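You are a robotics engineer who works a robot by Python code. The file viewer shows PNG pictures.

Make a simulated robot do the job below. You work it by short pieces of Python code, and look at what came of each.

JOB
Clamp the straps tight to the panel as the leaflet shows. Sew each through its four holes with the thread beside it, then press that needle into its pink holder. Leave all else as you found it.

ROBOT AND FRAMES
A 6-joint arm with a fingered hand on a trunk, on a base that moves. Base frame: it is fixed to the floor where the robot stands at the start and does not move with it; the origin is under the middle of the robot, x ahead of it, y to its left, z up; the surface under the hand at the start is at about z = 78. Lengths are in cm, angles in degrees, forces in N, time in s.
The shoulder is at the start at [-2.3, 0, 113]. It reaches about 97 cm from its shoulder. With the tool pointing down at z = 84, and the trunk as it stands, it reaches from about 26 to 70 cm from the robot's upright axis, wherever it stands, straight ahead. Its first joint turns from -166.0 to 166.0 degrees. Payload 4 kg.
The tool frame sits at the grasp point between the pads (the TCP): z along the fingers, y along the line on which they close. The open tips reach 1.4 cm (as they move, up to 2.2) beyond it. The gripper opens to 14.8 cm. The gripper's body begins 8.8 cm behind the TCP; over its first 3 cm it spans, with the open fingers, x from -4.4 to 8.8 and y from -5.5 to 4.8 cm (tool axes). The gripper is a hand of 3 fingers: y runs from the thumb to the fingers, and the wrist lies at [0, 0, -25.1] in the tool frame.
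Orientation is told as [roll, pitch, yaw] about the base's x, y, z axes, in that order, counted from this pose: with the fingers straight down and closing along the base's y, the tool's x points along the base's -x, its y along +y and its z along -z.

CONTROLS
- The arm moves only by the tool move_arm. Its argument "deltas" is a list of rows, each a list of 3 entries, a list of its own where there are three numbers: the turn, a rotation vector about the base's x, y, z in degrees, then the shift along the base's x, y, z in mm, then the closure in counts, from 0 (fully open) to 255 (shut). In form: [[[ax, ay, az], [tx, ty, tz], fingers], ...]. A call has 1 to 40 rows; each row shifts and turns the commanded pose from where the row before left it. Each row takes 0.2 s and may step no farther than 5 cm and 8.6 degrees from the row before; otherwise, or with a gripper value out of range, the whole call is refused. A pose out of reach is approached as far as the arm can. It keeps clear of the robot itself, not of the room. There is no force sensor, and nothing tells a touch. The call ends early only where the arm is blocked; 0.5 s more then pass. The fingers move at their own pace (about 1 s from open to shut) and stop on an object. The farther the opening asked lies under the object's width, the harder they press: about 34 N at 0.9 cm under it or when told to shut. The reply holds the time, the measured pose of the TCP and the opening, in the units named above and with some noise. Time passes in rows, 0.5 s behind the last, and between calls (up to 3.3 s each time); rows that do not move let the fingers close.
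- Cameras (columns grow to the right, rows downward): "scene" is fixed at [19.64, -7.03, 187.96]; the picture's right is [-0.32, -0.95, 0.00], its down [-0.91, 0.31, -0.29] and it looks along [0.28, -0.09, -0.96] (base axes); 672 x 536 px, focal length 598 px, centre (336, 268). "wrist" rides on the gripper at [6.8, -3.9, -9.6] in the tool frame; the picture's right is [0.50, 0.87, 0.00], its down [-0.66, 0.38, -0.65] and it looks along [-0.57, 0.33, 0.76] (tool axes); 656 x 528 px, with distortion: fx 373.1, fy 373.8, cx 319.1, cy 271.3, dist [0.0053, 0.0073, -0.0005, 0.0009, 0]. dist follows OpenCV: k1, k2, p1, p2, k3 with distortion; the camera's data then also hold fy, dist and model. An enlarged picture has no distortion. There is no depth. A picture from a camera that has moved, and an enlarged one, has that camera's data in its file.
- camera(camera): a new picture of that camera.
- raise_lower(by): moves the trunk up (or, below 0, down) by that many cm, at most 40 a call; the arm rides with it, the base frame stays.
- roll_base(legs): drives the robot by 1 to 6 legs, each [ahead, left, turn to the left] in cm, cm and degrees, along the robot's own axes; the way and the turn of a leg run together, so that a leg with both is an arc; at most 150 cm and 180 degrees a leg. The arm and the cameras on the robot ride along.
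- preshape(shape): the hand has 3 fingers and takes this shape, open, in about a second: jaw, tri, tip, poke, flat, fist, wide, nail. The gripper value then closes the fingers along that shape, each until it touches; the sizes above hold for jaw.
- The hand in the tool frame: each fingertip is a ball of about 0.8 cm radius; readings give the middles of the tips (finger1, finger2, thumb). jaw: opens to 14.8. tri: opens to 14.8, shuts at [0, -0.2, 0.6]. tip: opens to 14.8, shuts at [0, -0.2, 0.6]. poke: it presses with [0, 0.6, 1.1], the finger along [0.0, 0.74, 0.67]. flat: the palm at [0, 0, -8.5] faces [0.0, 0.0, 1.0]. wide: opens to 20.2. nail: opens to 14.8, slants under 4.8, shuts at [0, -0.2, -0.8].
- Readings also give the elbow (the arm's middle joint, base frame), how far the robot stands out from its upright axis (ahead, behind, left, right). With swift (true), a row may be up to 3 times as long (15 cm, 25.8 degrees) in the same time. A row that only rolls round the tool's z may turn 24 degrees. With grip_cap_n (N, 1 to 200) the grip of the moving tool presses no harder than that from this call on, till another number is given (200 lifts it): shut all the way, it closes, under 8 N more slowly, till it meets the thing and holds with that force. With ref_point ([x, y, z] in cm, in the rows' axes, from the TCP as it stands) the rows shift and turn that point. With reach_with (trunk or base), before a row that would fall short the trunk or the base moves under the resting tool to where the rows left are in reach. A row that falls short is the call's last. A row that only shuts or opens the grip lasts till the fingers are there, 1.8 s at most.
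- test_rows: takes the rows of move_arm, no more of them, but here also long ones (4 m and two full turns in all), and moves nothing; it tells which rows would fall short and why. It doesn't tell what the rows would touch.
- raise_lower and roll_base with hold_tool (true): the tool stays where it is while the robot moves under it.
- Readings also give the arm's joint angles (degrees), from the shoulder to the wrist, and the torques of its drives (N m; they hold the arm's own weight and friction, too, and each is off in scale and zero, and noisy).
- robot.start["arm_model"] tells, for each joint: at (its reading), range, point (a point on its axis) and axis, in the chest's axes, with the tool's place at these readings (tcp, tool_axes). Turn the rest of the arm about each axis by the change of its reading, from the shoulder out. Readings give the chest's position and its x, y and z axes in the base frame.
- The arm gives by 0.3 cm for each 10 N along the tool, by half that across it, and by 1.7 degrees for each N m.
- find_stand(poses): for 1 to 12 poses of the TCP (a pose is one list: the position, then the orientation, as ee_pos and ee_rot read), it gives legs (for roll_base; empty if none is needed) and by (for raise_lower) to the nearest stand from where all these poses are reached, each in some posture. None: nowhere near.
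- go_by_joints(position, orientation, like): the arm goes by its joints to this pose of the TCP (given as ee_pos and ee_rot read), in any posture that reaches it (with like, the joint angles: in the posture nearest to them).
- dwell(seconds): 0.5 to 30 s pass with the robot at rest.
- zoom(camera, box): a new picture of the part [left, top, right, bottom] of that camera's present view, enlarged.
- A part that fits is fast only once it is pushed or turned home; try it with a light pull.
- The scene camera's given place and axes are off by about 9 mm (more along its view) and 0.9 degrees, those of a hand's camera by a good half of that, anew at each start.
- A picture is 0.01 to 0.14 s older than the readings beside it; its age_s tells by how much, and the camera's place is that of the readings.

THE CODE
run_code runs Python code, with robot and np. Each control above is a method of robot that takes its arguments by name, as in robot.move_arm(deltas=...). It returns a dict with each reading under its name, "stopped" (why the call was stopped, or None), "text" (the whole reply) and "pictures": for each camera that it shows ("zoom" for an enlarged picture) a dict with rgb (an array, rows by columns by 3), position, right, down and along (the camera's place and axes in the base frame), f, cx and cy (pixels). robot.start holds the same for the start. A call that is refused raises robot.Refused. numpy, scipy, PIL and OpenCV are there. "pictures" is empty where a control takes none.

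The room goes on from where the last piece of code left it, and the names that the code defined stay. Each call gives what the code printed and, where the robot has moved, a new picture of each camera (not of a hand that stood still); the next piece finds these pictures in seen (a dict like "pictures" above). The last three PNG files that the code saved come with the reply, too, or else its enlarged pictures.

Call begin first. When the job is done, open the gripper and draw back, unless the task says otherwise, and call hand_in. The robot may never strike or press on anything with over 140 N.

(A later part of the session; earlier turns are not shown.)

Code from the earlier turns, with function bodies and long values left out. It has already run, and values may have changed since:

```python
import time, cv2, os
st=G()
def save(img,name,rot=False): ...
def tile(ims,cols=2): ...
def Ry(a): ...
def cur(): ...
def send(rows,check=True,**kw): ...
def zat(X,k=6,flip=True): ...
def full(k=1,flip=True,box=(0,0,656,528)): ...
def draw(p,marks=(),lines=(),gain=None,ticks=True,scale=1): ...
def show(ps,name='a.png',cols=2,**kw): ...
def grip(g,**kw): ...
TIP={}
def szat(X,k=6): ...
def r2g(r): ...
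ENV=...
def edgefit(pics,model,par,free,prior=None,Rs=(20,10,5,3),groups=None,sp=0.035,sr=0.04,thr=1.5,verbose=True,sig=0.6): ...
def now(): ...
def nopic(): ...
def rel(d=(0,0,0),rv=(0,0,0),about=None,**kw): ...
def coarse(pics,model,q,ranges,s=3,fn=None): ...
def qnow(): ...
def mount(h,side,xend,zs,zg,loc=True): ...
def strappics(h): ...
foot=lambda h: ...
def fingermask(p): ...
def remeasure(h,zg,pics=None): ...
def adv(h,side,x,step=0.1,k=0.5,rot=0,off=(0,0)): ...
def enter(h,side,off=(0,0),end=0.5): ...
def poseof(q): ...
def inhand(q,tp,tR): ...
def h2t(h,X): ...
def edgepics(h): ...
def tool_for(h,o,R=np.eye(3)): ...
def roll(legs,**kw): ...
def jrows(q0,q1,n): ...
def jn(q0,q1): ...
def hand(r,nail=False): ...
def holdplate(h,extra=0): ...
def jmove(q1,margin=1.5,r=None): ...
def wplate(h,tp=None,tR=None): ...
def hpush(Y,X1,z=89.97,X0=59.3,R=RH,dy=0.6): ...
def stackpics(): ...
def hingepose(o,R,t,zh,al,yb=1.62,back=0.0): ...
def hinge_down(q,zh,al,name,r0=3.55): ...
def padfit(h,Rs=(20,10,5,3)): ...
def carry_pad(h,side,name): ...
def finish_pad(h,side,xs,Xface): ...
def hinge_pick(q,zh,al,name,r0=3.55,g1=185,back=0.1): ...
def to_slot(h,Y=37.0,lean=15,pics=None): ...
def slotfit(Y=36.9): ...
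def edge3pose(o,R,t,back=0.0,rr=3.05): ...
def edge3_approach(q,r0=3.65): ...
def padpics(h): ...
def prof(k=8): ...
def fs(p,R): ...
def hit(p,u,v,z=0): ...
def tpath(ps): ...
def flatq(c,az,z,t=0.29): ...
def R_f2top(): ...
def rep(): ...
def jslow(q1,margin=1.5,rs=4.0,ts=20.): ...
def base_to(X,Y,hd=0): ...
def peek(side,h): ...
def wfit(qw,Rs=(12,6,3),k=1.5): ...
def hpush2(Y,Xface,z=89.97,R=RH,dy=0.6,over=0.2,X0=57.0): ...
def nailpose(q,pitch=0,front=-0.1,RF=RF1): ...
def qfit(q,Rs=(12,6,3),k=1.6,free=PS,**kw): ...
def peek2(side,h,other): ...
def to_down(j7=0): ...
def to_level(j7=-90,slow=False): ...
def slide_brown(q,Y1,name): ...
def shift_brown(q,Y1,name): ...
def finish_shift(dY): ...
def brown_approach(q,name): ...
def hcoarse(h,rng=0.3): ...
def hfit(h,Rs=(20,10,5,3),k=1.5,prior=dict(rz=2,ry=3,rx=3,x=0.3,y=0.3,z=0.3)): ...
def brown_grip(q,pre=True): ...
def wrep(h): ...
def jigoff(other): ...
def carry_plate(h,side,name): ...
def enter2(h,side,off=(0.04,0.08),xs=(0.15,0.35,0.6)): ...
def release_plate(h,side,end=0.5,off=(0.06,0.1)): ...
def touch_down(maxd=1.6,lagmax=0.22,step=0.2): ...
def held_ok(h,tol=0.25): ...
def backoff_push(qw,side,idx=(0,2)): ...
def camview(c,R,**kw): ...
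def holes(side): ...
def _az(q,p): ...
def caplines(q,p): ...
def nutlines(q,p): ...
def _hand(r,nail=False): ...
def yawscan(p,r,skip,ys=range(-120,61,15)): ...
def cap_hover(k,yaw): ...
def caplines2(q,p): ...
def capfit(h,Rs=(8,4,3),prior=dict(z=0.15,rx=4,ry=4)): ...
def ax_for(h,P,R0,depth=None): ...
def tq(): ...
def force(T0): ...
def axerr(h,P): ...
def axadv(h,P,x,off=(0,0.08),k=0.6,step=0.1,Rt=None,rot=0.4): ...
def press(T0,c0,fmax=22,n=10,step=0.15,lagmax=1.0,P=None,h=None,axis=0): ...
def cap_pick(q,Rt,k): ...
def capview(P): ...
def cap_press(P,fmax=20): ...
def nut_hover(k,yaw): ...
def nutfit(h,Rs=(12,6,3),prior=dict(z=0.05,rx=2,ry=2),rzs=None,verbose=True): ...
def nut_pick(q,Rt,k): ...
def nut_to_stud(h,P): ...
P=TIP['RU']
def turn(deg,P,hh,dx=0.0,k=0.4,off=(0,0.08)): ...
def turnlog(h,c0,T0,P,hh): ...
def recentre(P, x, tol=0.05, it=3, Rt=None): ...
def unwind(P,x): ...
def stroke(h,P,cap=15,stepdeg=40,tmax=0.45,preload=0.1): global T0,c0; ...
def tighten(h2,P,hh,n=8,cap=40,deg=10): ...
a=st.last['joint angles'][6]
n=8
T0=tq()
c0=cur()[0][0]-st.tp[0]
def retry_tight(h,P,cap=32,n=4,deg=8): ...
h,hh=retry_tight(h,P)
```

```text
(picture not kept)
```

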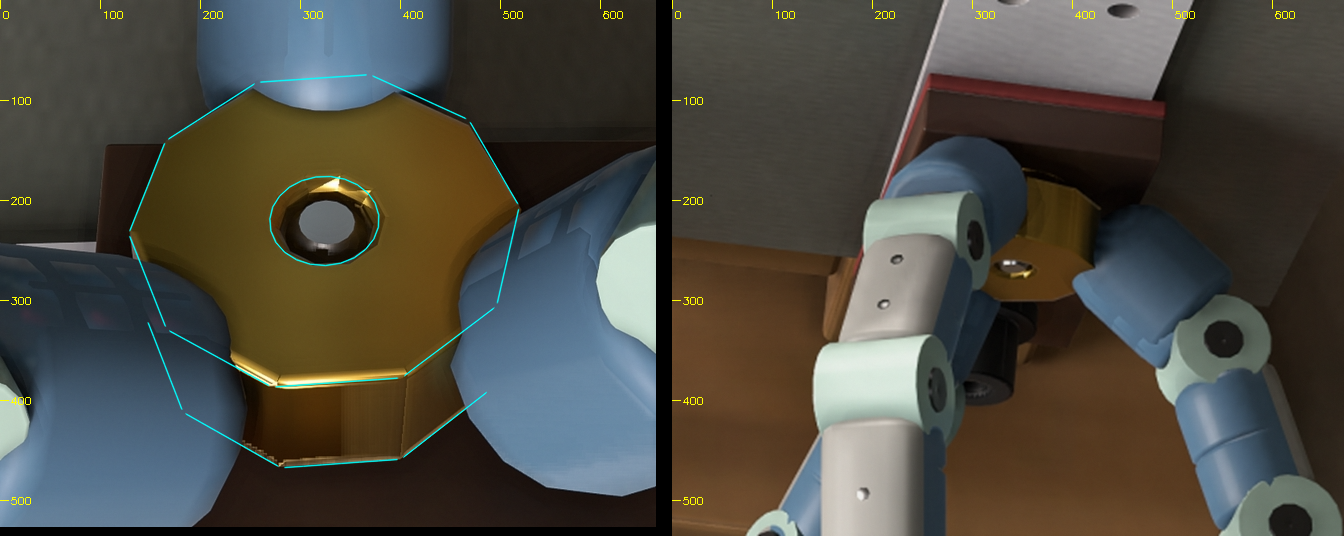

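```python
nopic()
a0=st.last['joint angles'][6]-h['rz']; h2=h
for i in range(4):
    turn(7,P,hh,k=0.3); h2,p=turnlog(h2,c0,T0,P,hh); print('   nut turned %.1f'%(st.last['joint angles'][6]-h2['rz']-a0),st.tips.tolist())
    if st.tips[:,2].min()<0.2: break
h=h2
```

```text
j7 44 tq7 0.07 e [1.09 0.31 0.36] nut x 1.24 rz 81.7 lag -0.10 [ 3.  1. -1.] rollerr -0.2
   nut turned 11.1 [[1.18, 0.76, 0.47], [-1.88, 1.05, 0.55], [-0.11, -1.56, 0.49]]
j7 51 tq7 0.08 e [1.14 0.29 0.19] nut x 1.31 rz 68.6 lag -0.15 [3. 2. 1.] rollerr -0.1
   nut turned 31.1 [[1.29, 0.65, 0.4], [-1.67, 1.2, 0.59], [-0.11, -1.56, 0.49]]
j7 57 tq7 0.20 e [1.11 0.2  0.22] nut x 1.15 rz 81.2 lag -0.13 [2. 3. 1.] rollerr 0.6
   nut turned 24.9 [[1.36, 0.72, 0.46], [-1.58, 1.2, 0.51], [-0.11, -1.56, 0.49]]
j7 64 tq7 0.36 e [1.11 0.19 0.19] nut x 1.08 rz 94.9 lag -0.12 [1. 3. 1.] rollerr 0.8
   nut turned 17.9 [[1.58, 0.58, 0.45], [-1.58, 1.2, 0.51], [-0.11, -1.56, 0.49]]
at 3115 s; pictures: scene, wrist, z.png
```

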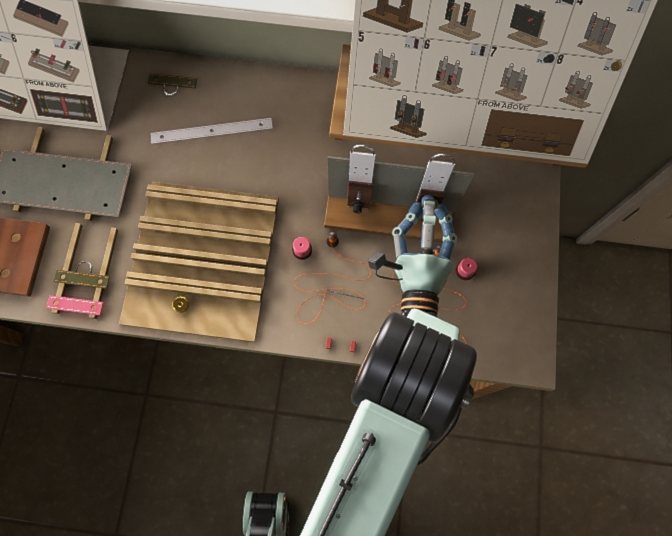

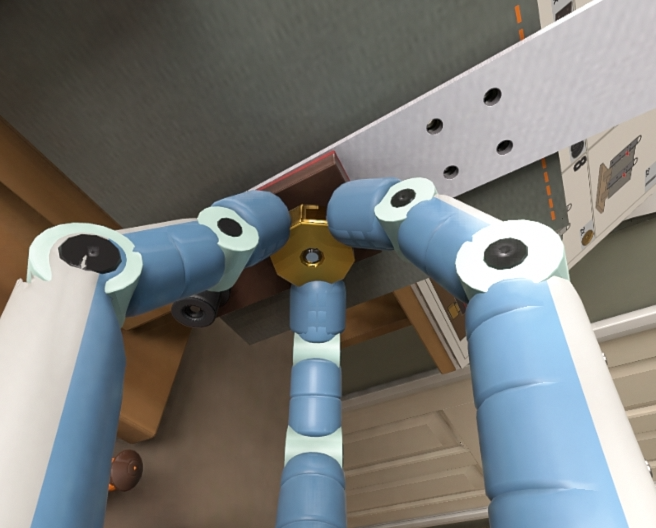

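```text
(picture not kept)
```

```python
nopic()
grip(195,grip_cap_n=15); robot.dwell(seconds=0.8); now(); rel([-5,0,0],step=0.8); now(); print(st.tips.tolist())
ENV['nutR']=(np.array([60.9,-10.75,91.1]),np.array([62.5,-7.95,93.9])); show([szat(P,10),szat(TIP['LU'],10)])
```

```text
[[2.15, 1.36, 0.6], [-2.14, 1.29, 0.61], [0.06, -2.54, 0.61]]
at 3124 s; pictures: scene, wrist, z.png, a.png
```

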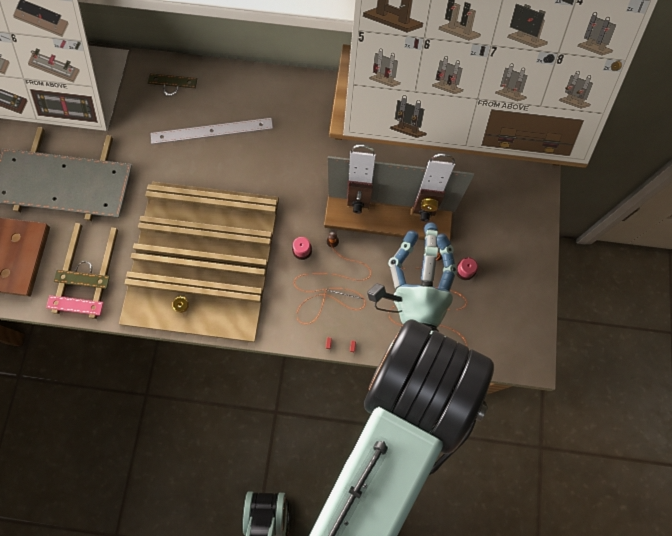

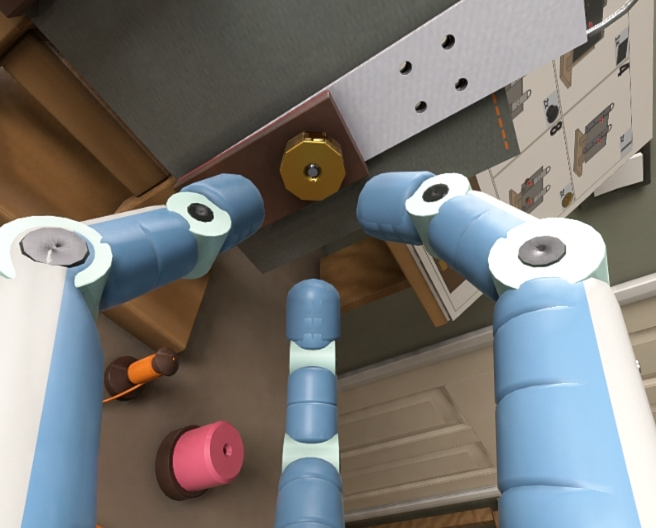

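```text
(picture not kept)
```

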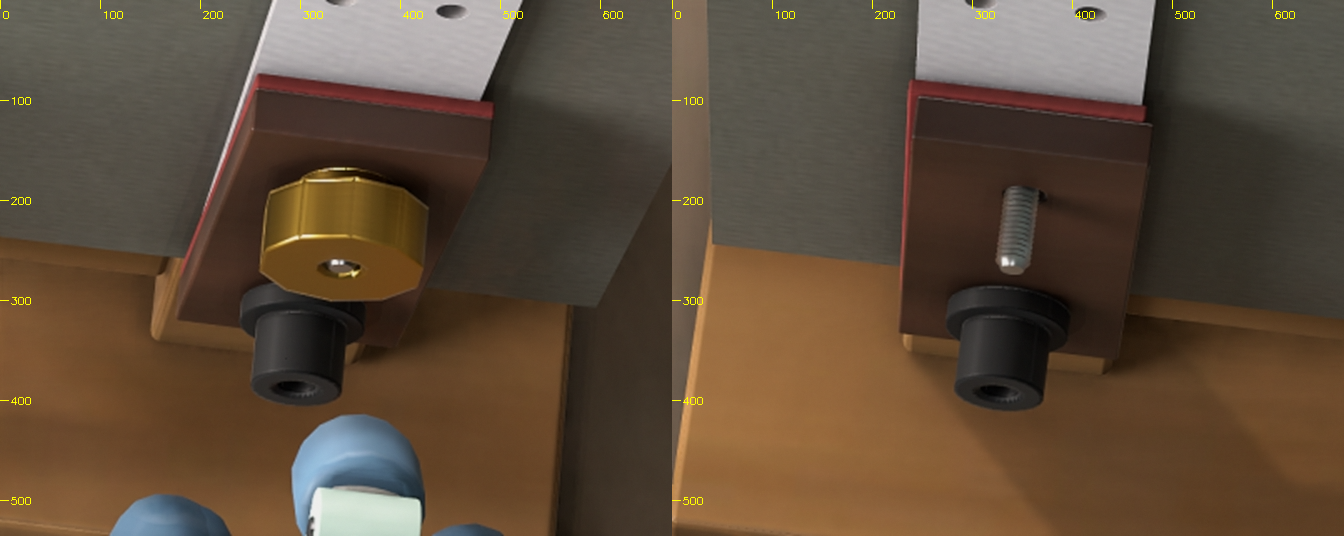

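```python
nopic()
to_down(0); q,Rt=nut_hover('N1',0); grip(r2g(2.42))
h=nut_pick(dict(q,x=q['x']-0.06),Rt,'N1')
```

```text
t 3130.9 W [ 54.54   6.96 104.2 ] [ 82.5  64.7 -94.7] w 3.31 J [1, 32, 134, 0, -80, 65]
t 3133.9 W [ 43.44   6.97 104.9 ] [  15.7    9.7 -118.9] w 3.36 J [0, 5, 118, 0, 30, 33]
t 3135.7 W [ 36.05   6.74 101.34] [  0.6   0.  -87.6] w 3.36 J [0, 8, 120, 0, 45, 0]
servo 3 at [41.87 32.5  82.89] err [-0.16 -0.   -0.04] [-0.04  0.01  0.28] w 3.36
x=41.711(0.003) y=32.463(0.006) z=80.383(0.012) rz=9.286(0.290) | n [122] med [0.6]
[[2.15, 1.36, 0.6], [-2.14, 1.29, 0.61], [0.06, -2.54, 0.61]]
servo 2 at [41.7  32.37 81.83] err [-0.05  0.09  0.  ] [-0.12 -0.03 -0.19] w 3.03
servo 3 at [41.59 32.62 80.58] err [ 0.07 -0.16 -0.05] [-0.09 -0.07  0.31] w 3.05
x=0.085(0.005) y=0.001(0.008) z=-0.066(0.013) rx=-1.254(0.230) ry=-0.413(0.273) rz=-1.918(0.398) | n [87] med [0.8]
top [0.   0.08 0.07] bottom [-0.03  0.1   1.57] tips [[1.64, 1.01, 0.5], [-1.73, 0.91, 0.59], [-0.02, -1.81, 0.62]]
at 3159 s; pictures: scene, wrist, z.png, a.png, b.png
```

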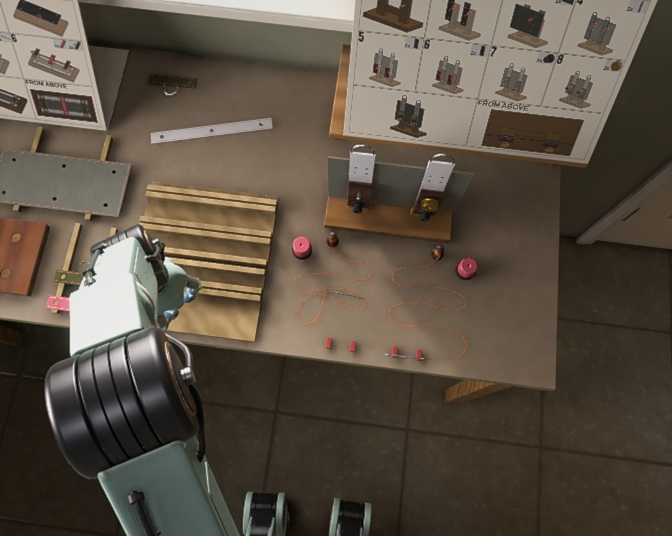

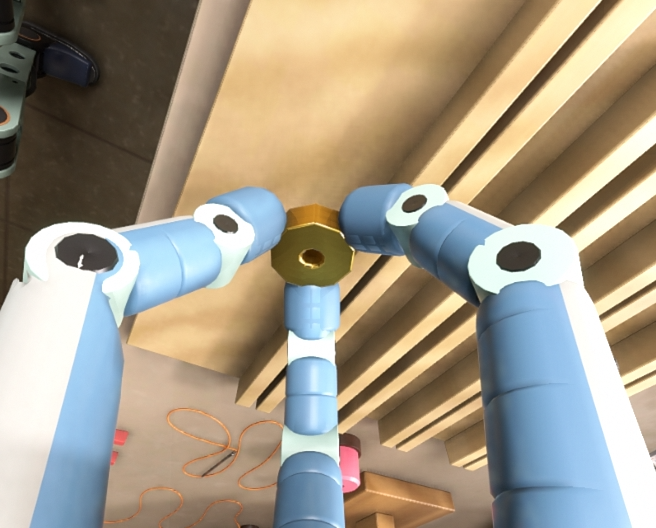

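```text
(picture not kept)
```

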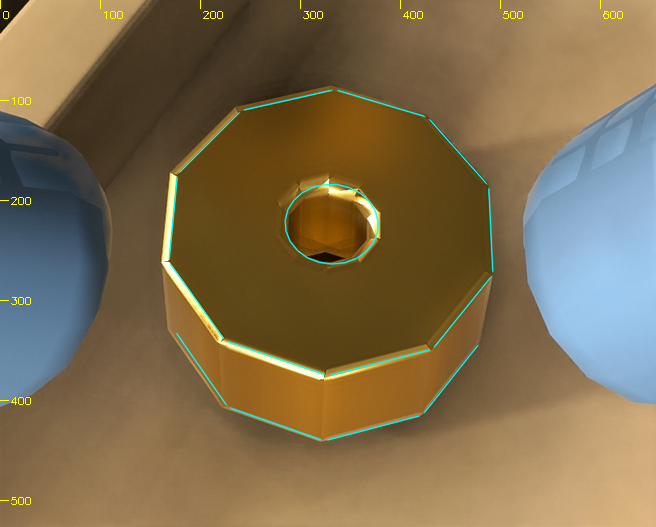

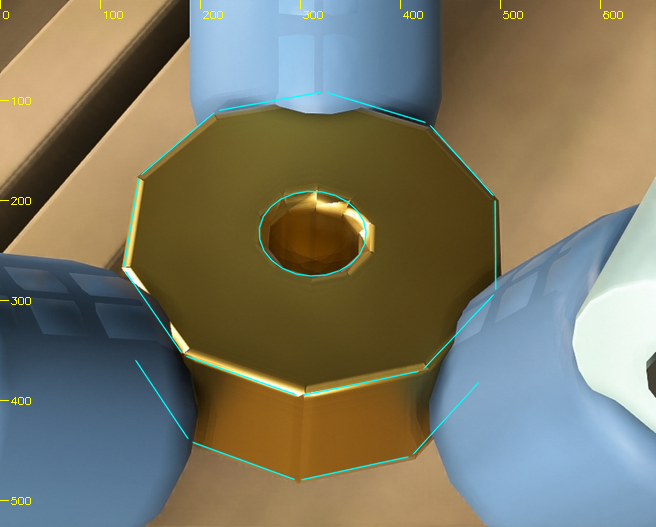

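```python
nopic()
P=TIP['LU']; h,hh,T0,c0=nut_to_stud(h,P); print(st.last['joint angles'])
press(T0,c0,fmax=6,P=P,h=hh,n=7,step=0.12,lagmax=0.28); h2,p=nutfit(h,rzs=[0],prior=dict(z=0.1,rx=2,ry=2)); save(tile([draw(p,lines=nutlines(h2,p)),draw(szat(P,10))]),'b.png')
```

```text
t 3169.2 W [ 42.38   6.94 104.67] [ 15.   -7.9 -60.8] w 2.39 J [0, 5, 119, 0, 32, -28]
t 3174.8 W [ 53.67   7.16 103.57] [ -0.4 -85.6   2.2] w 2.4 J [0, 32, 135, 0, -80, -90]
  q [   5.   46.  130.   -3.  -94. -161.] min|j6| 81  limit margin 11  minJ2 33 err 0.01
  q [   5.   55.  121.   -2.  -93. -161.] min|j6| 93  limit margin 11  minJ2 50 err 0.00
servo 2 at [57.01  2.66 92.53] err [ 0.   -0.04  0.01] [-0.05  0.18 -0.14] w 2.34
x=0.042(0.004) y=0.071(0.007) z=0.003(0.011) rx=-0.365(0.165) ry=-0.514(0.221) rz=-1.802(0.330) | n [98] med [0.5]
top [ 0.07  0.04 -0.  ] bottom [0.06 0.06 1.5 ] tips [[1.58, 1.02, 0.56], [-1.67, 0.92, 0.58], [0.02, -1.78, 0.47]]
[-0.89  -0.122 -0.005]
[-0.19  -0.174 -0.091]
[-0.14   0.033 -0.044]
[-0.04  0.1  -0.07] lag 0.14 [ 1. -0. -1.]
[ 0.41 -0.   -0.02] lag -0.02 [-1. -1. -0.]
[ 0.4   0.03 -0.02] lag -0.02 [ 4. -2. -2.]
[ 0.39 -0.01  0.01] lag 0.13 [ 1. -1. -3.]
[ 0.78 -0.02 -0.07] lag 0.05 [ 2. -1. -1.]
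[ 0.78 -0.02 -0.07] lag 0.12 [ 2. -0. -2.]
x=0.051(0.004) y=0.089(0.008) z=0.038(0.011) rx=-0.023(0.170) ry=0.468(0.211) rz=-1.358(0.321) | n [93] med [0.4]
top [ 0.09  0.05 -0.04] bottom [0.09 0.04 1.46] tips [[1.55, 1.06, 0.46], [-1.62, 0.98, 0.58], [0.02, -1.78, 0.47]]
[5.3, 55.1, 0.0, 114.8, -2.9, -87.2, -161.2]
tp [60.63  2.61 92.63] lag -0.02 [ 2. -1. -0.] [0.46 0.58 0.47] [ 1.04 -0.08  0.1 ]
tp [60.65  2.6  92.64] lag 0.08 [-2. -1. -0.] [0.46 0.58 0.47] [ 1.06 -0.09  0.1 ]
tp [60.65  2.61 92.64] lag 0.20 [-0.  0. -3.] [0.46 0.62 0.47] [ 1.06 -0.09  0.1 ]
tp [60.67  2.61 92.63] lag 0.29 [-1. -1. -2.] [0.46 0.49 0.47] [ 1.09 -0.09  0.09]
x=0.026(0.004) y=0.104(0.007) z=0.075(0.010) rx=-1.105(0.159) ry=-0.220(0.212) rz=-1.324(0.312) | n [99] med [0.5]
top [ 0.1   0.03 -0.08] bottom [0.08 0.04 1.42] tips [[1.55, 1.06, 0.46], [-1.58, 0.92, 0.49], [0.02, -1.78, 0.47]]
at 3205 s; pictures: scene, wrist, z.png, a.png, b.png
```

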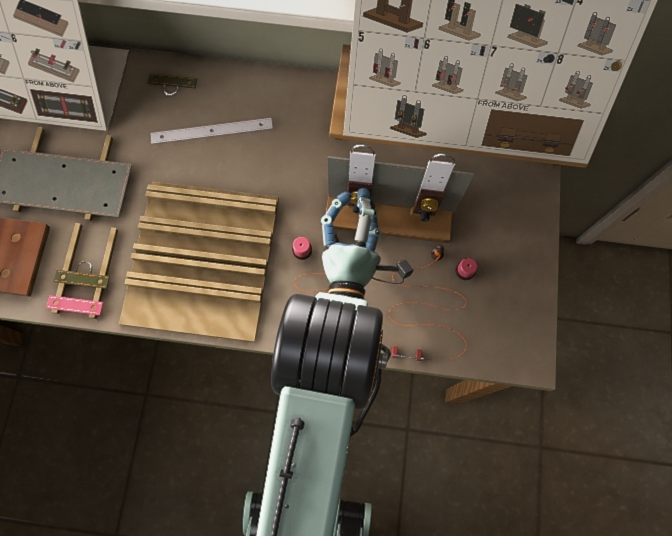

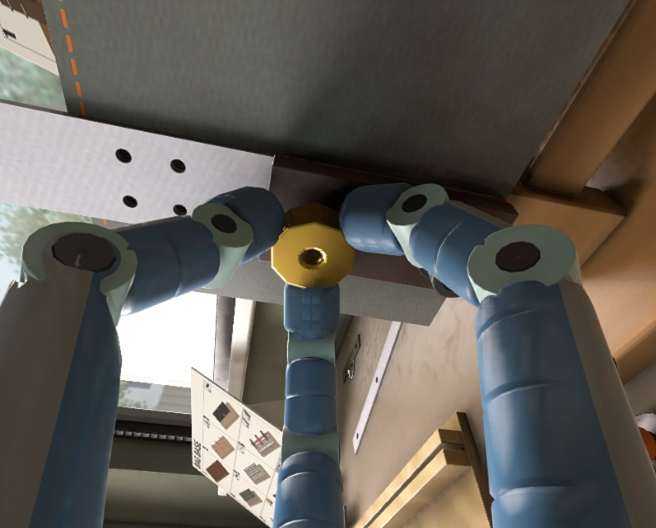

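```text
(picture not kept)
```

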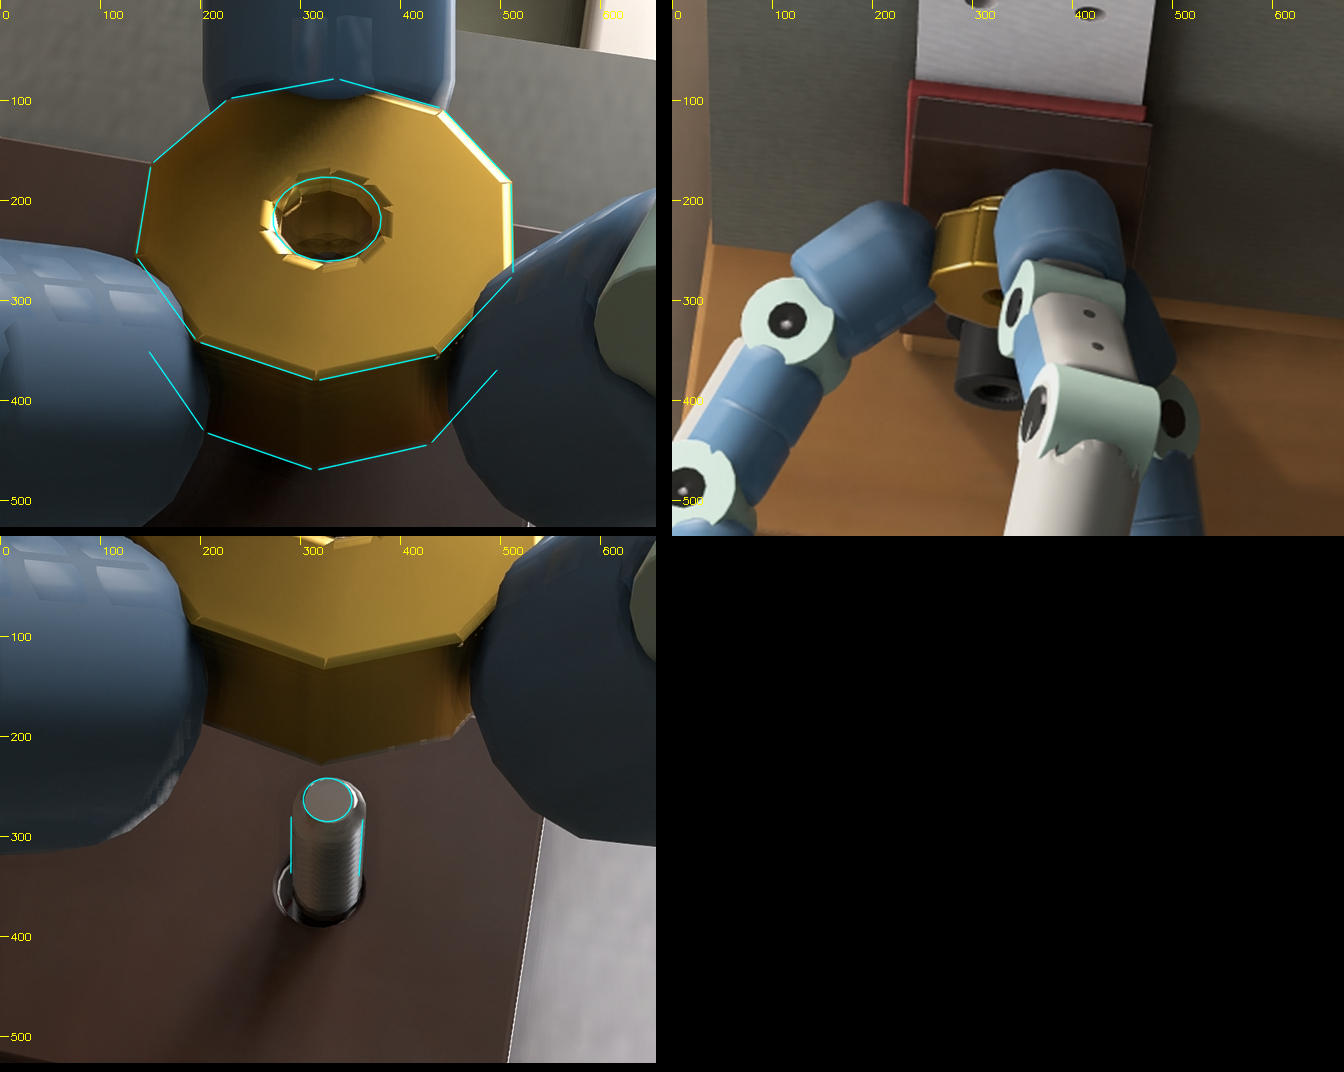

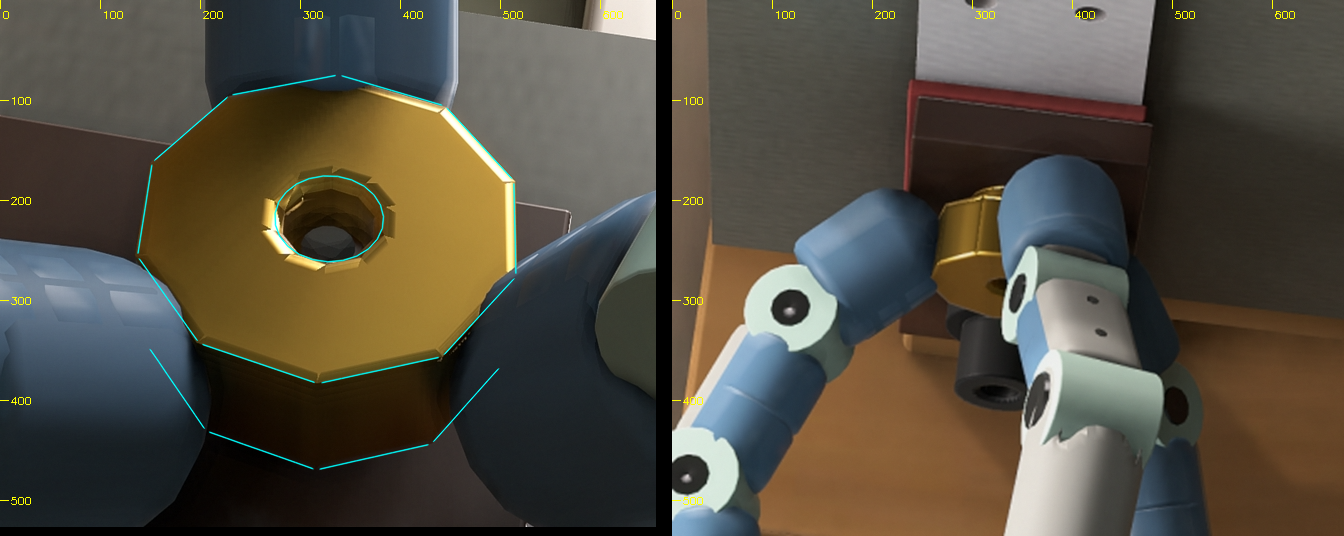

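```python
nopic()
def quick_stroke(P,hh,n=4):
    a=st.last['joint angles'][6]; d=(160-a)/n
    for i in range(n):
        turn(d,P,hh,dx=0.1*d/360); print('j7 %.0f tq7 %.2f'%(st.last['joint angles'][6],st.last['joint torques'][6]),axerr(hh,P).round(2),'lag %.2f'%(cur()[0][0]-st.tp[0]-c0),st.tips[:,2])
        if st.last['joint torques'][6]>0.1 or st.tips[:,2].min()<0.2: raise RuntimeError('resistance')
    return zat(P,10)
Z=[quick_stroke(P,hh,6)]; st.held=None
for x in(60.6,60.66):
    unwind(P,x); T0=tq(); c0=cur()[0][0]-st.tp[0]; grip(236,grip_cap_n=15); robot.dwell(seconds=0.7); rel([0.1,0,0],step=0.1); now()
    hh=dict(hh,x=0.06,y=0,z=-0.1,rx=0,ry=0); Z.append(quick_stroke(P,hh,5))
save(tile([draw(z) for z in Z]+[draw(szat(P,10))]),'a.png')
```

```text
j7 -108 tq7 -0.12 [ 1.14  0.05 -0.1 ] lag 0.26 [0.51 0.49 0.47]
j7 -54 tq7 -0.12 [ 1.19  0.11 -0.03] lag 0.22 [0.53 0.49 0.47]
j7 -1 tq7 -0.10 [1.26 0.03 0.05] lag 0.17 [0.53 0.49 0.47]
j7 53 tq7 -0.08 [1.18 0.06 0.19] lag 0.26 [0.55 0.59 0.65]
j7 107 tq7 -0.07 [ 1.23 -0.22  0.2 ] lag 0.23 [0.41 0.59 0.53]
j7 160 tq7 -0.11 [ 1.18 -0.19  0.14] lag 0.29 [0.53 0.63 0.54]
centred [0.07 0.06 0.  ] [-0.   0.1  0.2]
j7 -96 tq7 -0.09 [1.26 0.09 0.05] lag -0.00 [0.58 0.47 0.52]
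j7 -32 tq7 -0.07 [ 1.28  0.13 -0.01] lag -0.00 [0.58 0.47 0.52]
j7 32 tq7 0.01 [1.33 0.04 0.14] lag -0.03 [0.51 0.52 0.52]
j7 96 tq7 -0.02 [ 1.27 -0.    0.16] lag 0.04 [0.51 0.52 0.57]
j7 160 tq7 -0.11 [1.29 0.02 0.12] lag 0.04 [0.51 0.52 0.51]
centred [0.18 0.01 0.02] [-0.   0.2  0.1]
j7 -96 tq7 -0.11 [ 1.21 -0.17  0.09] lag 0.04 [0.43 0.46 0.47]
j7 -32 tq7 -0.03 [ 1.3  -0.    0.05] lag -0.04 [0.49 0.46 0.47]
j7 32 tq7 -0.11 [1.33 0.13 0.06] lag -0.05 [0.49 0.46 0.47]
j7 96 tq7 -0.07 [1.3  0.1  0.15] lag 0.00 [0.51 0.5  0.62]
j7 160 tq7 0.02 [ 1.32 -0.08  0.18] lag -0.00 [0.51 0.53 0.62]
at 3290 s; pictures: scene, wrist, z.png, a.png
```

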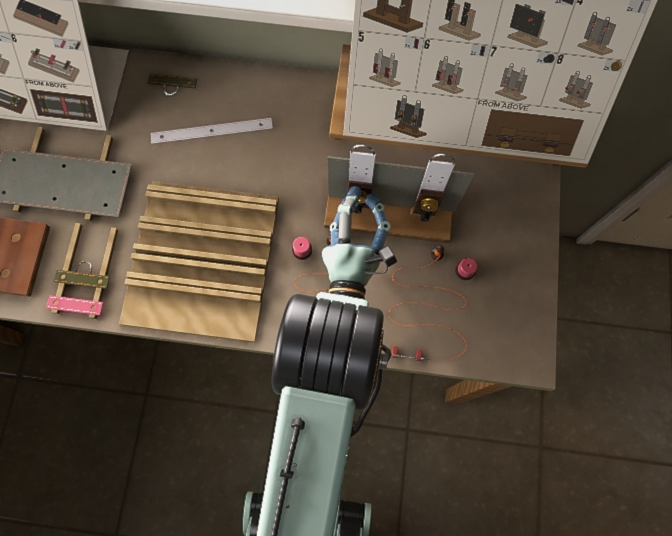

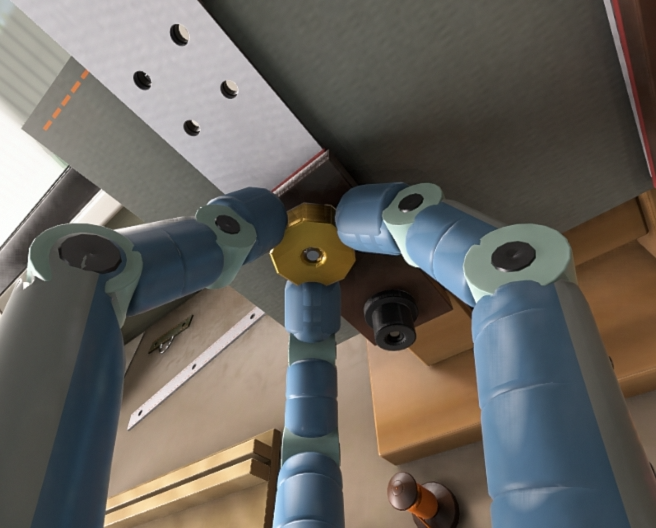

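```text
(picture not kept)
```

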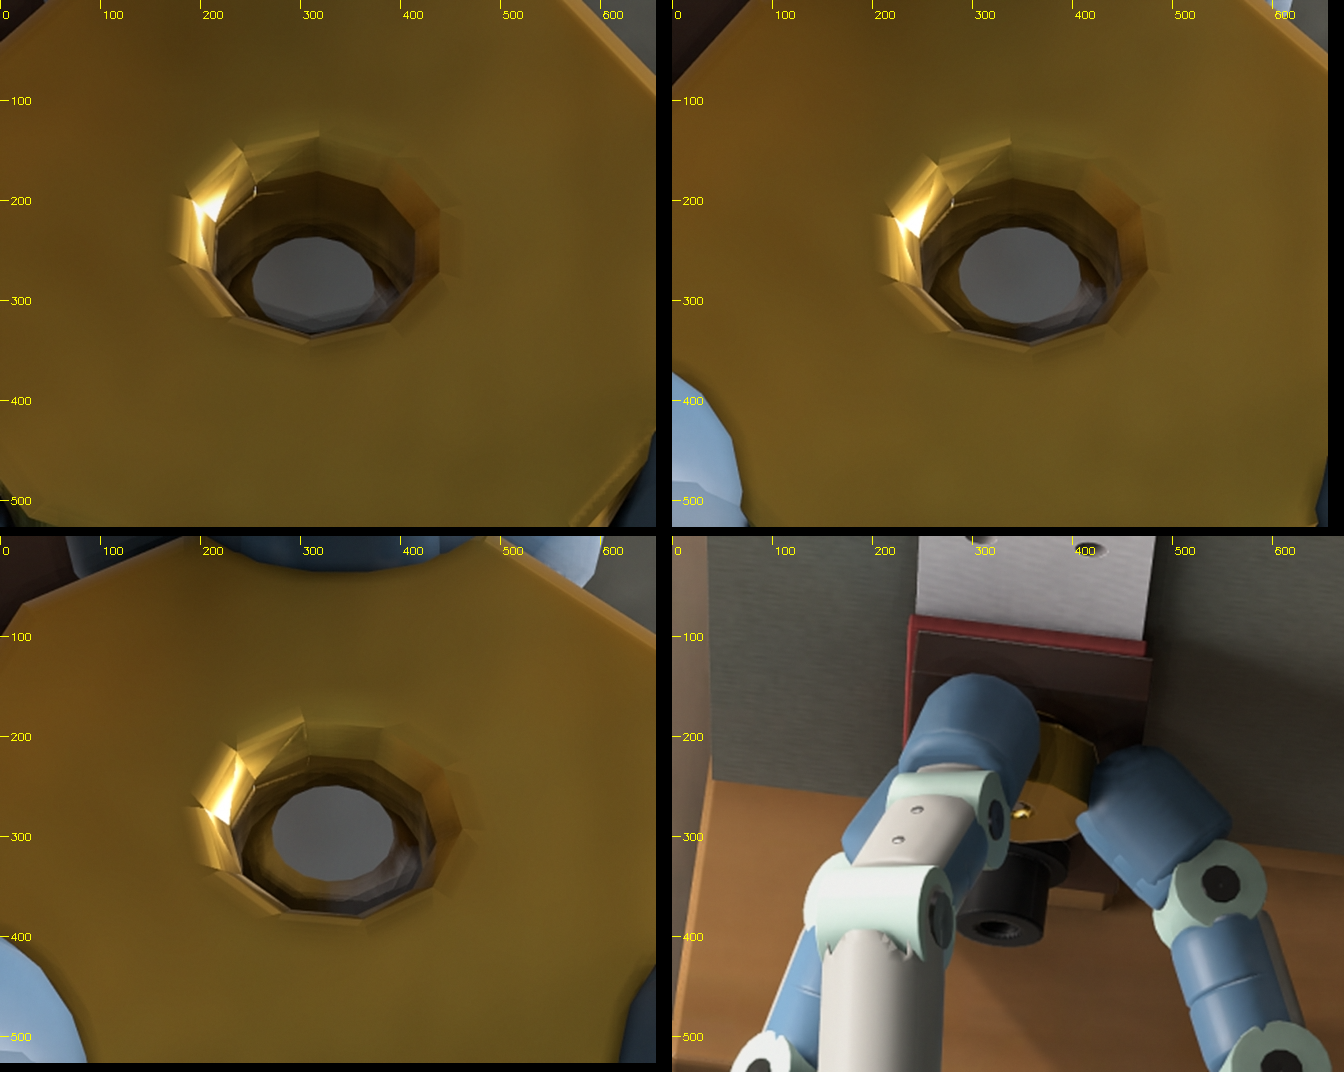

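```python
nopic()
def final_stroke(P,hh,tmax=0.3):
    global T0,c0
    T0=tq(); c0=cur()[0][0]-st.tp[0]; grip(236,grip_cap_n=32); robot.dwell(seconds=0.7); rel([0.1,0,0],step=0.1); now(); hi=0
    while st.last['joint angles'][6]<152:
        t7=st.last['joint torques'][6]; turn(20 if t7<0.08 else 9,P,hh,dx=0.004,k=0.3); t7=st.last['joint torques'][6]
        print('j7 %.0f tq7 %.2f'%(st.last['joint angles'][6],t7),axerr(hh,P).round(2),st.tips[:,2])
        if t7>tmax or st.tips[:,2].min()<0.25: break
unwind(P,60.78); hh=dict(hh,z=0.05); final_stroke(P,hh); show([zat(P,4.5),szat(P,10)])
```

```text
centred [0.07 0.08 0.02] [-0.   0.1  0.1]
j7 -140 tq7 -0.07 [ 1.21 -0.28 -0.15] [0.42 0.62 0.43]
j7 -120 tq7 -0.05 [ 1.24 -0.21 -0.24] [0.34 0.59 0.43]
j7 -100 tq7 -0.01 [ 1.3  -0.1  -0.28] [0.34 0.59 0.43]
j7 -80 tq7 -0.02 [ 1.25  0.15 -0.24] [0.51 0.58 0.43]
j7 -60 tq7 -0.08 [ 1.34 -0.03  0.27] [0.47 0.62 0.51]
j7 -40 tq7 -0.07 [ 1.27  0.39 -0.1 ] [0.36 0.47 0.51]
j7 -20 tq7 -0.04 [1.31 0.45 0.04] [0.36 0.51 0.51]
j7 -0 tq7 -0.02 [1.32 0.37 0.27] [0.36 0.51 0.56]
j7 20 tq7 0.02 [1.32 0.5  0.45] [0.24 0.35 0.41]
at 3328 s; pictures: scene, wrist, z.png, a.png
```

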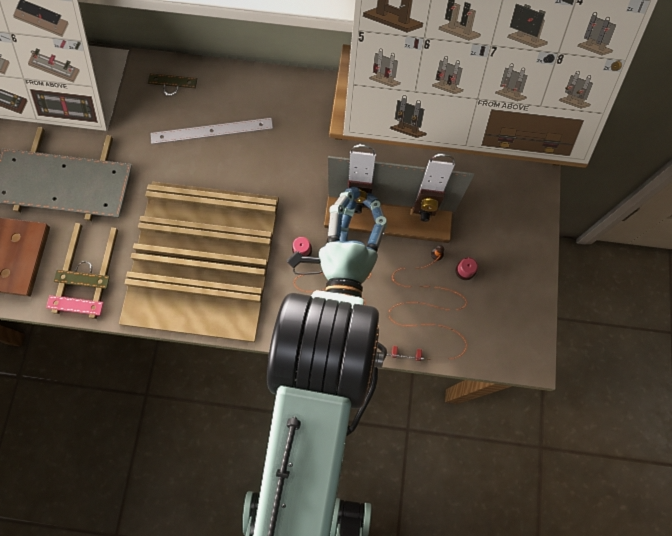

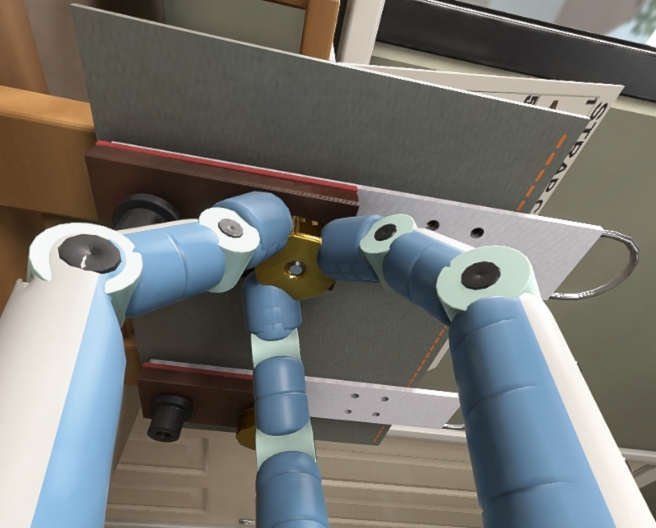

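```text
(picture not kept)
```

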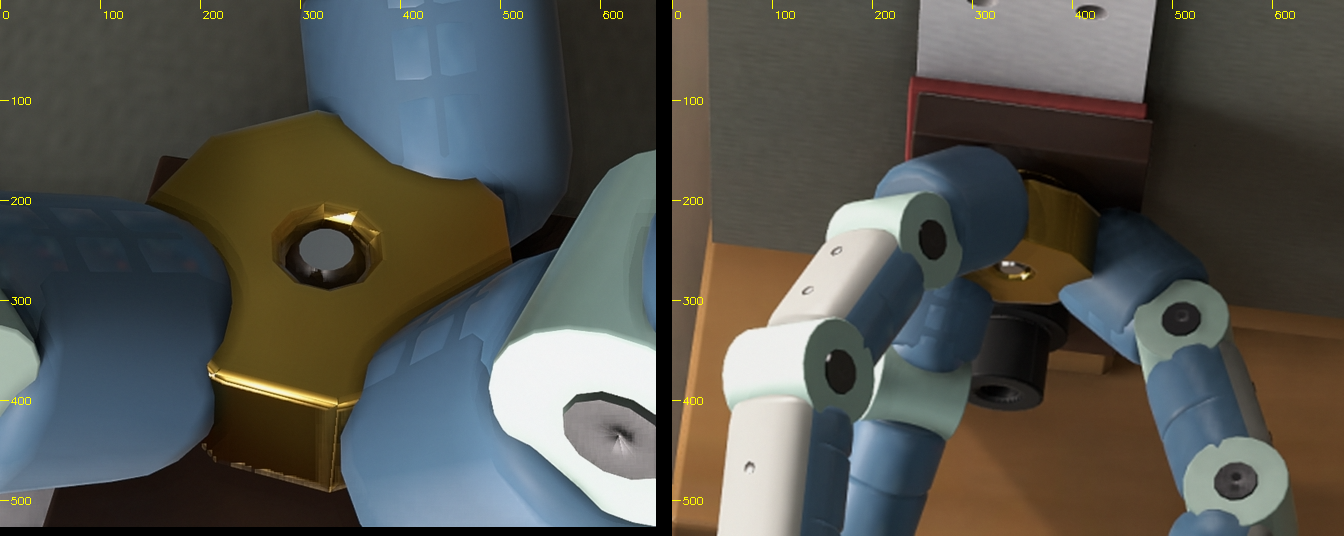

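```python
nopic()
def nut_world(P,prev=None):
    q=dict(id='n%f'%time.time(),x=P[0]-0.05,y=P[1],z=P[2]+0.08,rx=0,ry=0,rz=0,Rb=Ry(-90),r=1.36,h=1.12,rh=0.38); p=fingermask(zat(P+[0.4,0,0],4.5)); a=np.arange(-0.15,0.151,0.05)
    q=coarse([p],nutlines,q,dict(y=a,z=a,rz=np.arange(-18,18,3)),2); q['id']+='b'; q=edgefit([p],nutlines,q,['x','y','z','rz'],Rs=(8,4,3),prior=dict(x=0.03),verbose=False); return -q['rz']%36,p,q
def short_stroke(P,hh,deg=45,cap=34,n=5):
    T0=tq(); grip(236,grip_cap_n=cap); robot.dwell(seconds=0.7); now(); out=[]
    c=st.tp+st.tR@[0,0.03,0.8]
    for i in range(n):
        rel([0,0,0],[deg/n,0,0],about=st.tp+st.tR@[0,0.03,0.8],astep=5); now(); out.append(st.last['joint torques'][6])
        if st.tips[:,2].min()<0.25 or out[-1]>0.45: break
    grip(197,grip_cap_n=15); robot.dwell(seconds=0.7); now(); print('turned',round((i+1)*deg/n),'tq',out,'j7',st.last['joint angles'][6])
grip(197,grip_cap_n=15); robot.dwell(seconds=0.8); now(); recentre(P,60.78,it=4)
for k in range(3):
    a,p,qn=nut_world(P); print('nut angle %.1f'%a); short_stroke(P,hh,deg=35); recentre(P,60.78)
a,p,qn=nut_world(P); print('nut angle %.1f'%a); save(tile([draw(p,lines=nutlines(qn,p)),draw(szat(P,10))]),'a.png')
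```

```text
centred [ 0.13 -0.03  0.12] [ 0.  -0.   0.2]
nut angle 5.1
turned 35 tq [-0.03, 0.05, 0.14, 0.14, 0.11] j7 55.1
centred [0.02 0.07 0.04] [ 0.   0.2 -0.1]
nut angle 30.3
turned 14 tq [-0.08, 0.02] j7 68.9
centred [-0.09  0.03  0.02] [-0.   0.   0.1]
nut angle 30.3
turned 28 tq [0.03, 0.12, 0.18, 0.14] j7 96.8
centred [ 0.04  0.01 -0.04] [ 0.   0.1 -0.1]
nut angle 13.9
at 3390 s; pictures: scene, wrist, z.png, a.png
```

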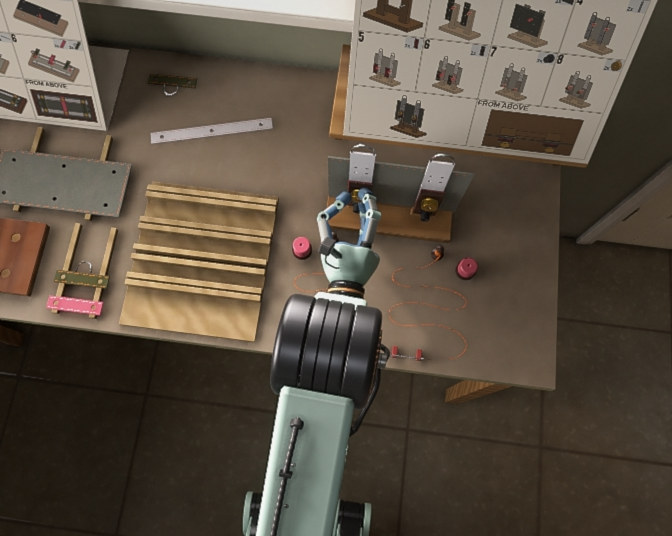

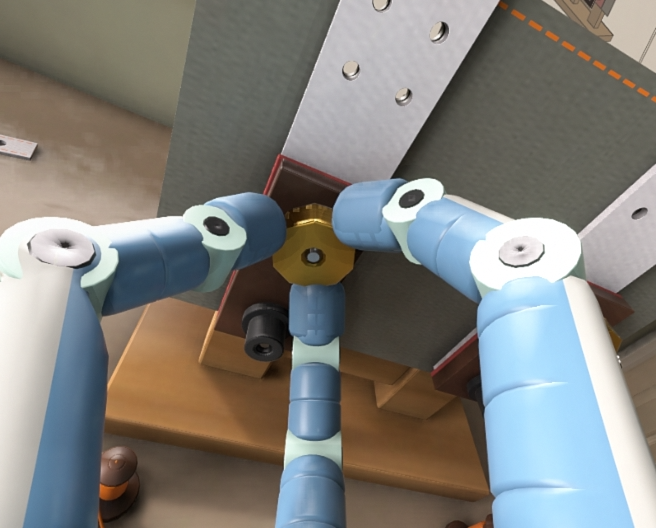

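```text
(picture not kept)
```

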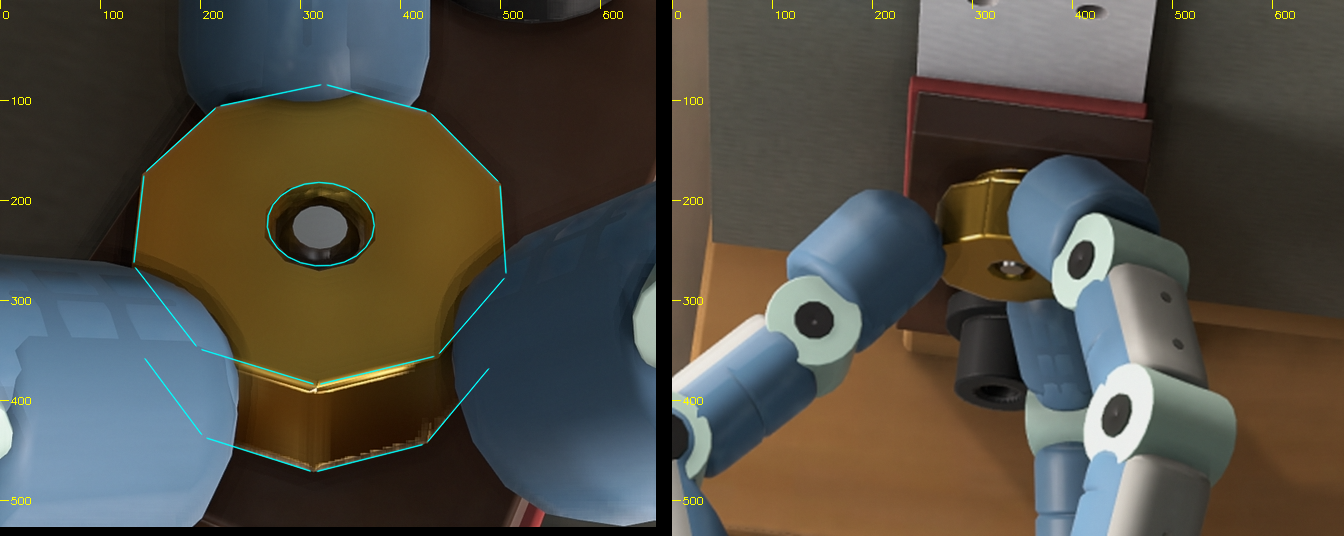

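```python
nopic(); now()
print(st.tips, st.tp.round(2), st.last['joint angles'], st.last['joint torques'], st.last['grip_width'])
print(st.text[:1500])
grip(188,grip_cap_n=15); robot.dwell(seconds=1); now()
print(st.tips, st.tp.round(2), st.last['grip_width'])
P=TIP['LU']
a,p,q=nut_world(P); print(a)
```

```text
[[ 1.53  0.79  0.38]
 [-1.9   1.26  0.48]
 [ 0.04 -1.73  0.17]] [60.84  2.76 92.65] [5.3, 55.2, 0.0, 114.2, -3.3, -86.9, 96.8] [0.24, -18.76, -0.93, -0.25, 0.62, -0.09, 0.03] 3.21
t: 3387.1
ee_pos: [55.89, -24.26, 92.61]
ee_rot: [-90.9, 84.0, 63.4]
grip_width: 3.35
shape: jaw
fingertips: [[1.7, 0.62, 0.41], [-1.79, 1.09, 0.42], [0.0, -1.9, 0.32]]
joint angles: [5.4, 55.2, 0.0, 114.2, -3.4, -86.8, 96.9]
joint torques: [0.27, -19.5, -1.01, -0.5, 0.38, -0.22, 0.03]
elbow: [28.31, -10.19, 126.87]
joints allow a turn about the tool's z of: [70.0, -270.0]
trunk travel left (down, up): [-27.9, 3.8]
robot x, y, heading: [-0.03, 5.61, -23.8]
stands out: [64.9, 27.5, 35.8, 26.0]
chest position: [-4.85, 8.02, 113.25]
chest axes: [[0.9074, -0.4004, -0.1278], [0.4037, 0.9149, -0.0001], [0.1169, -0.0514, 0.9918]]
[[ 2.03  0.5   0.42]
 [-1.98  1.27  0.44]
 [-0.07 -2.03  0.11]] [60.79  2.73 92.52] 3.76
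13.746822084665896
at 3396 s; pictures: scene, wrist, z.png
```

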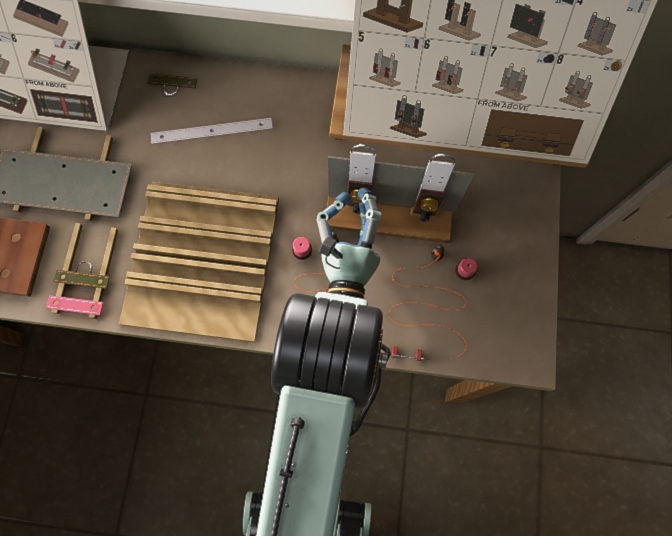

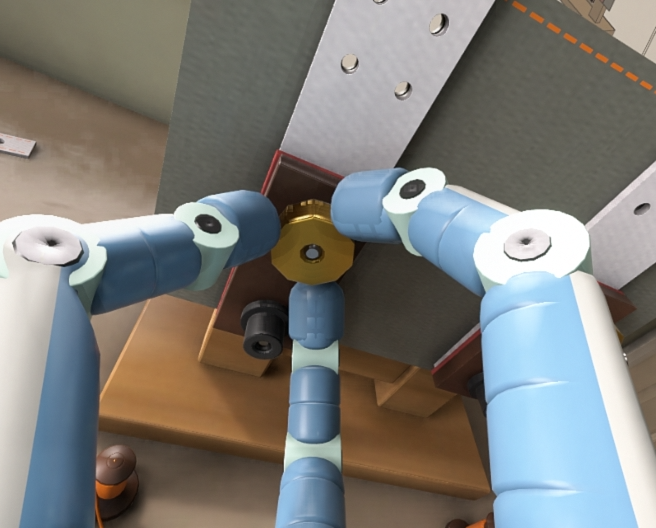

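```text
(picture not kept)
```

```python
print(cur()[0].round(2), st.tp.round(2))
rel([-0.4,0,0],step=0.2); robot.dwell(seconds=1); now()
print(st.tips, st.tp.round(2), st.last['grip_width'], st.last['joint torques'])
nopic(); show(full())
```

```text
[61.01  3.02 92.64] [60.79  2.73 92.52]
[[ 1.78  0.83  0.25]
 [-1.98  1.27  0.44]
 [ 0.05 -2.07  0.25]] [60.43  2.55 92.57] 3.81 [-0.75, -21.48, -0.92, -1.04, -0.04, -0.7, -0.12]
at 3403 s; pictures: scene, wrist, z.png, a.png
```

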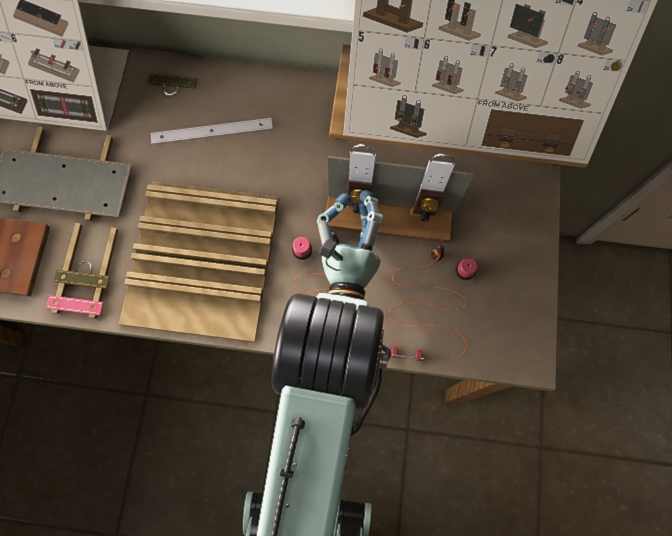

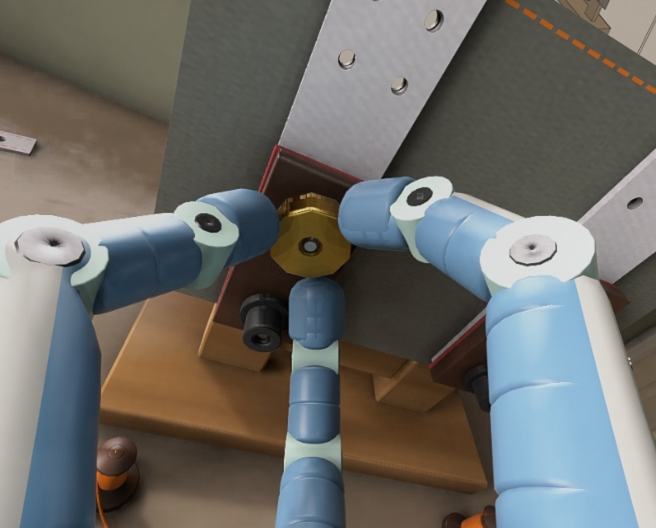

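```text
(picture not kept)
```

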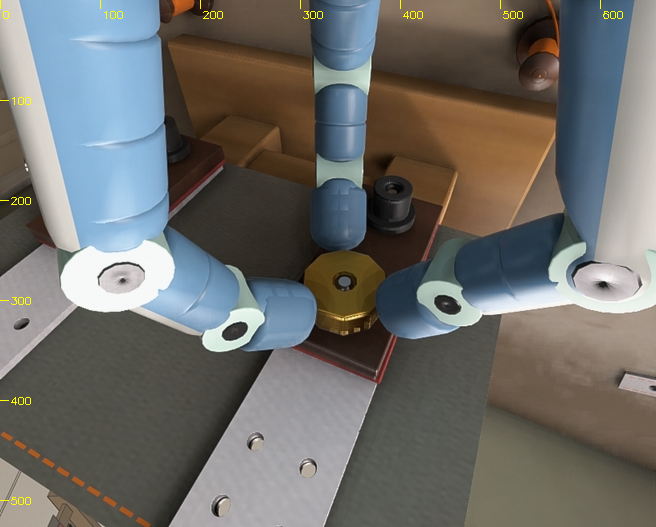

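```python
for g in(180,170):
    grip(g,grip_cap_n=15); robot.dwell(seconds=1); now()
    print(g,st.tips.tolist(), st.tp.round(2), st.last['grip_width'], st.last['joint torques'])
nopic(); show(full())
```

```text
180 [[2.61, 1.41, 0.58], [-2.66, 1.53, 0.56], [-0.03, -3.09, 0.53]] [60.43  2.56 92.56] 4.45 [-0.74, -22.3, -1.55, -1.29, 0.06, -1.01, -0.09]
170 [[2.77, 1.64, 0.6], [-2.88, 1.55, 0.56], [0.08, -3.36, 0.57]] [60.43  2.56 92.56] 5.02 [-0.56, -22.52, -1.08, -1.23, 0.08, -1.07, -0.07]
at 3411 s; pictures: scene, wrist, z.png, a.png
```

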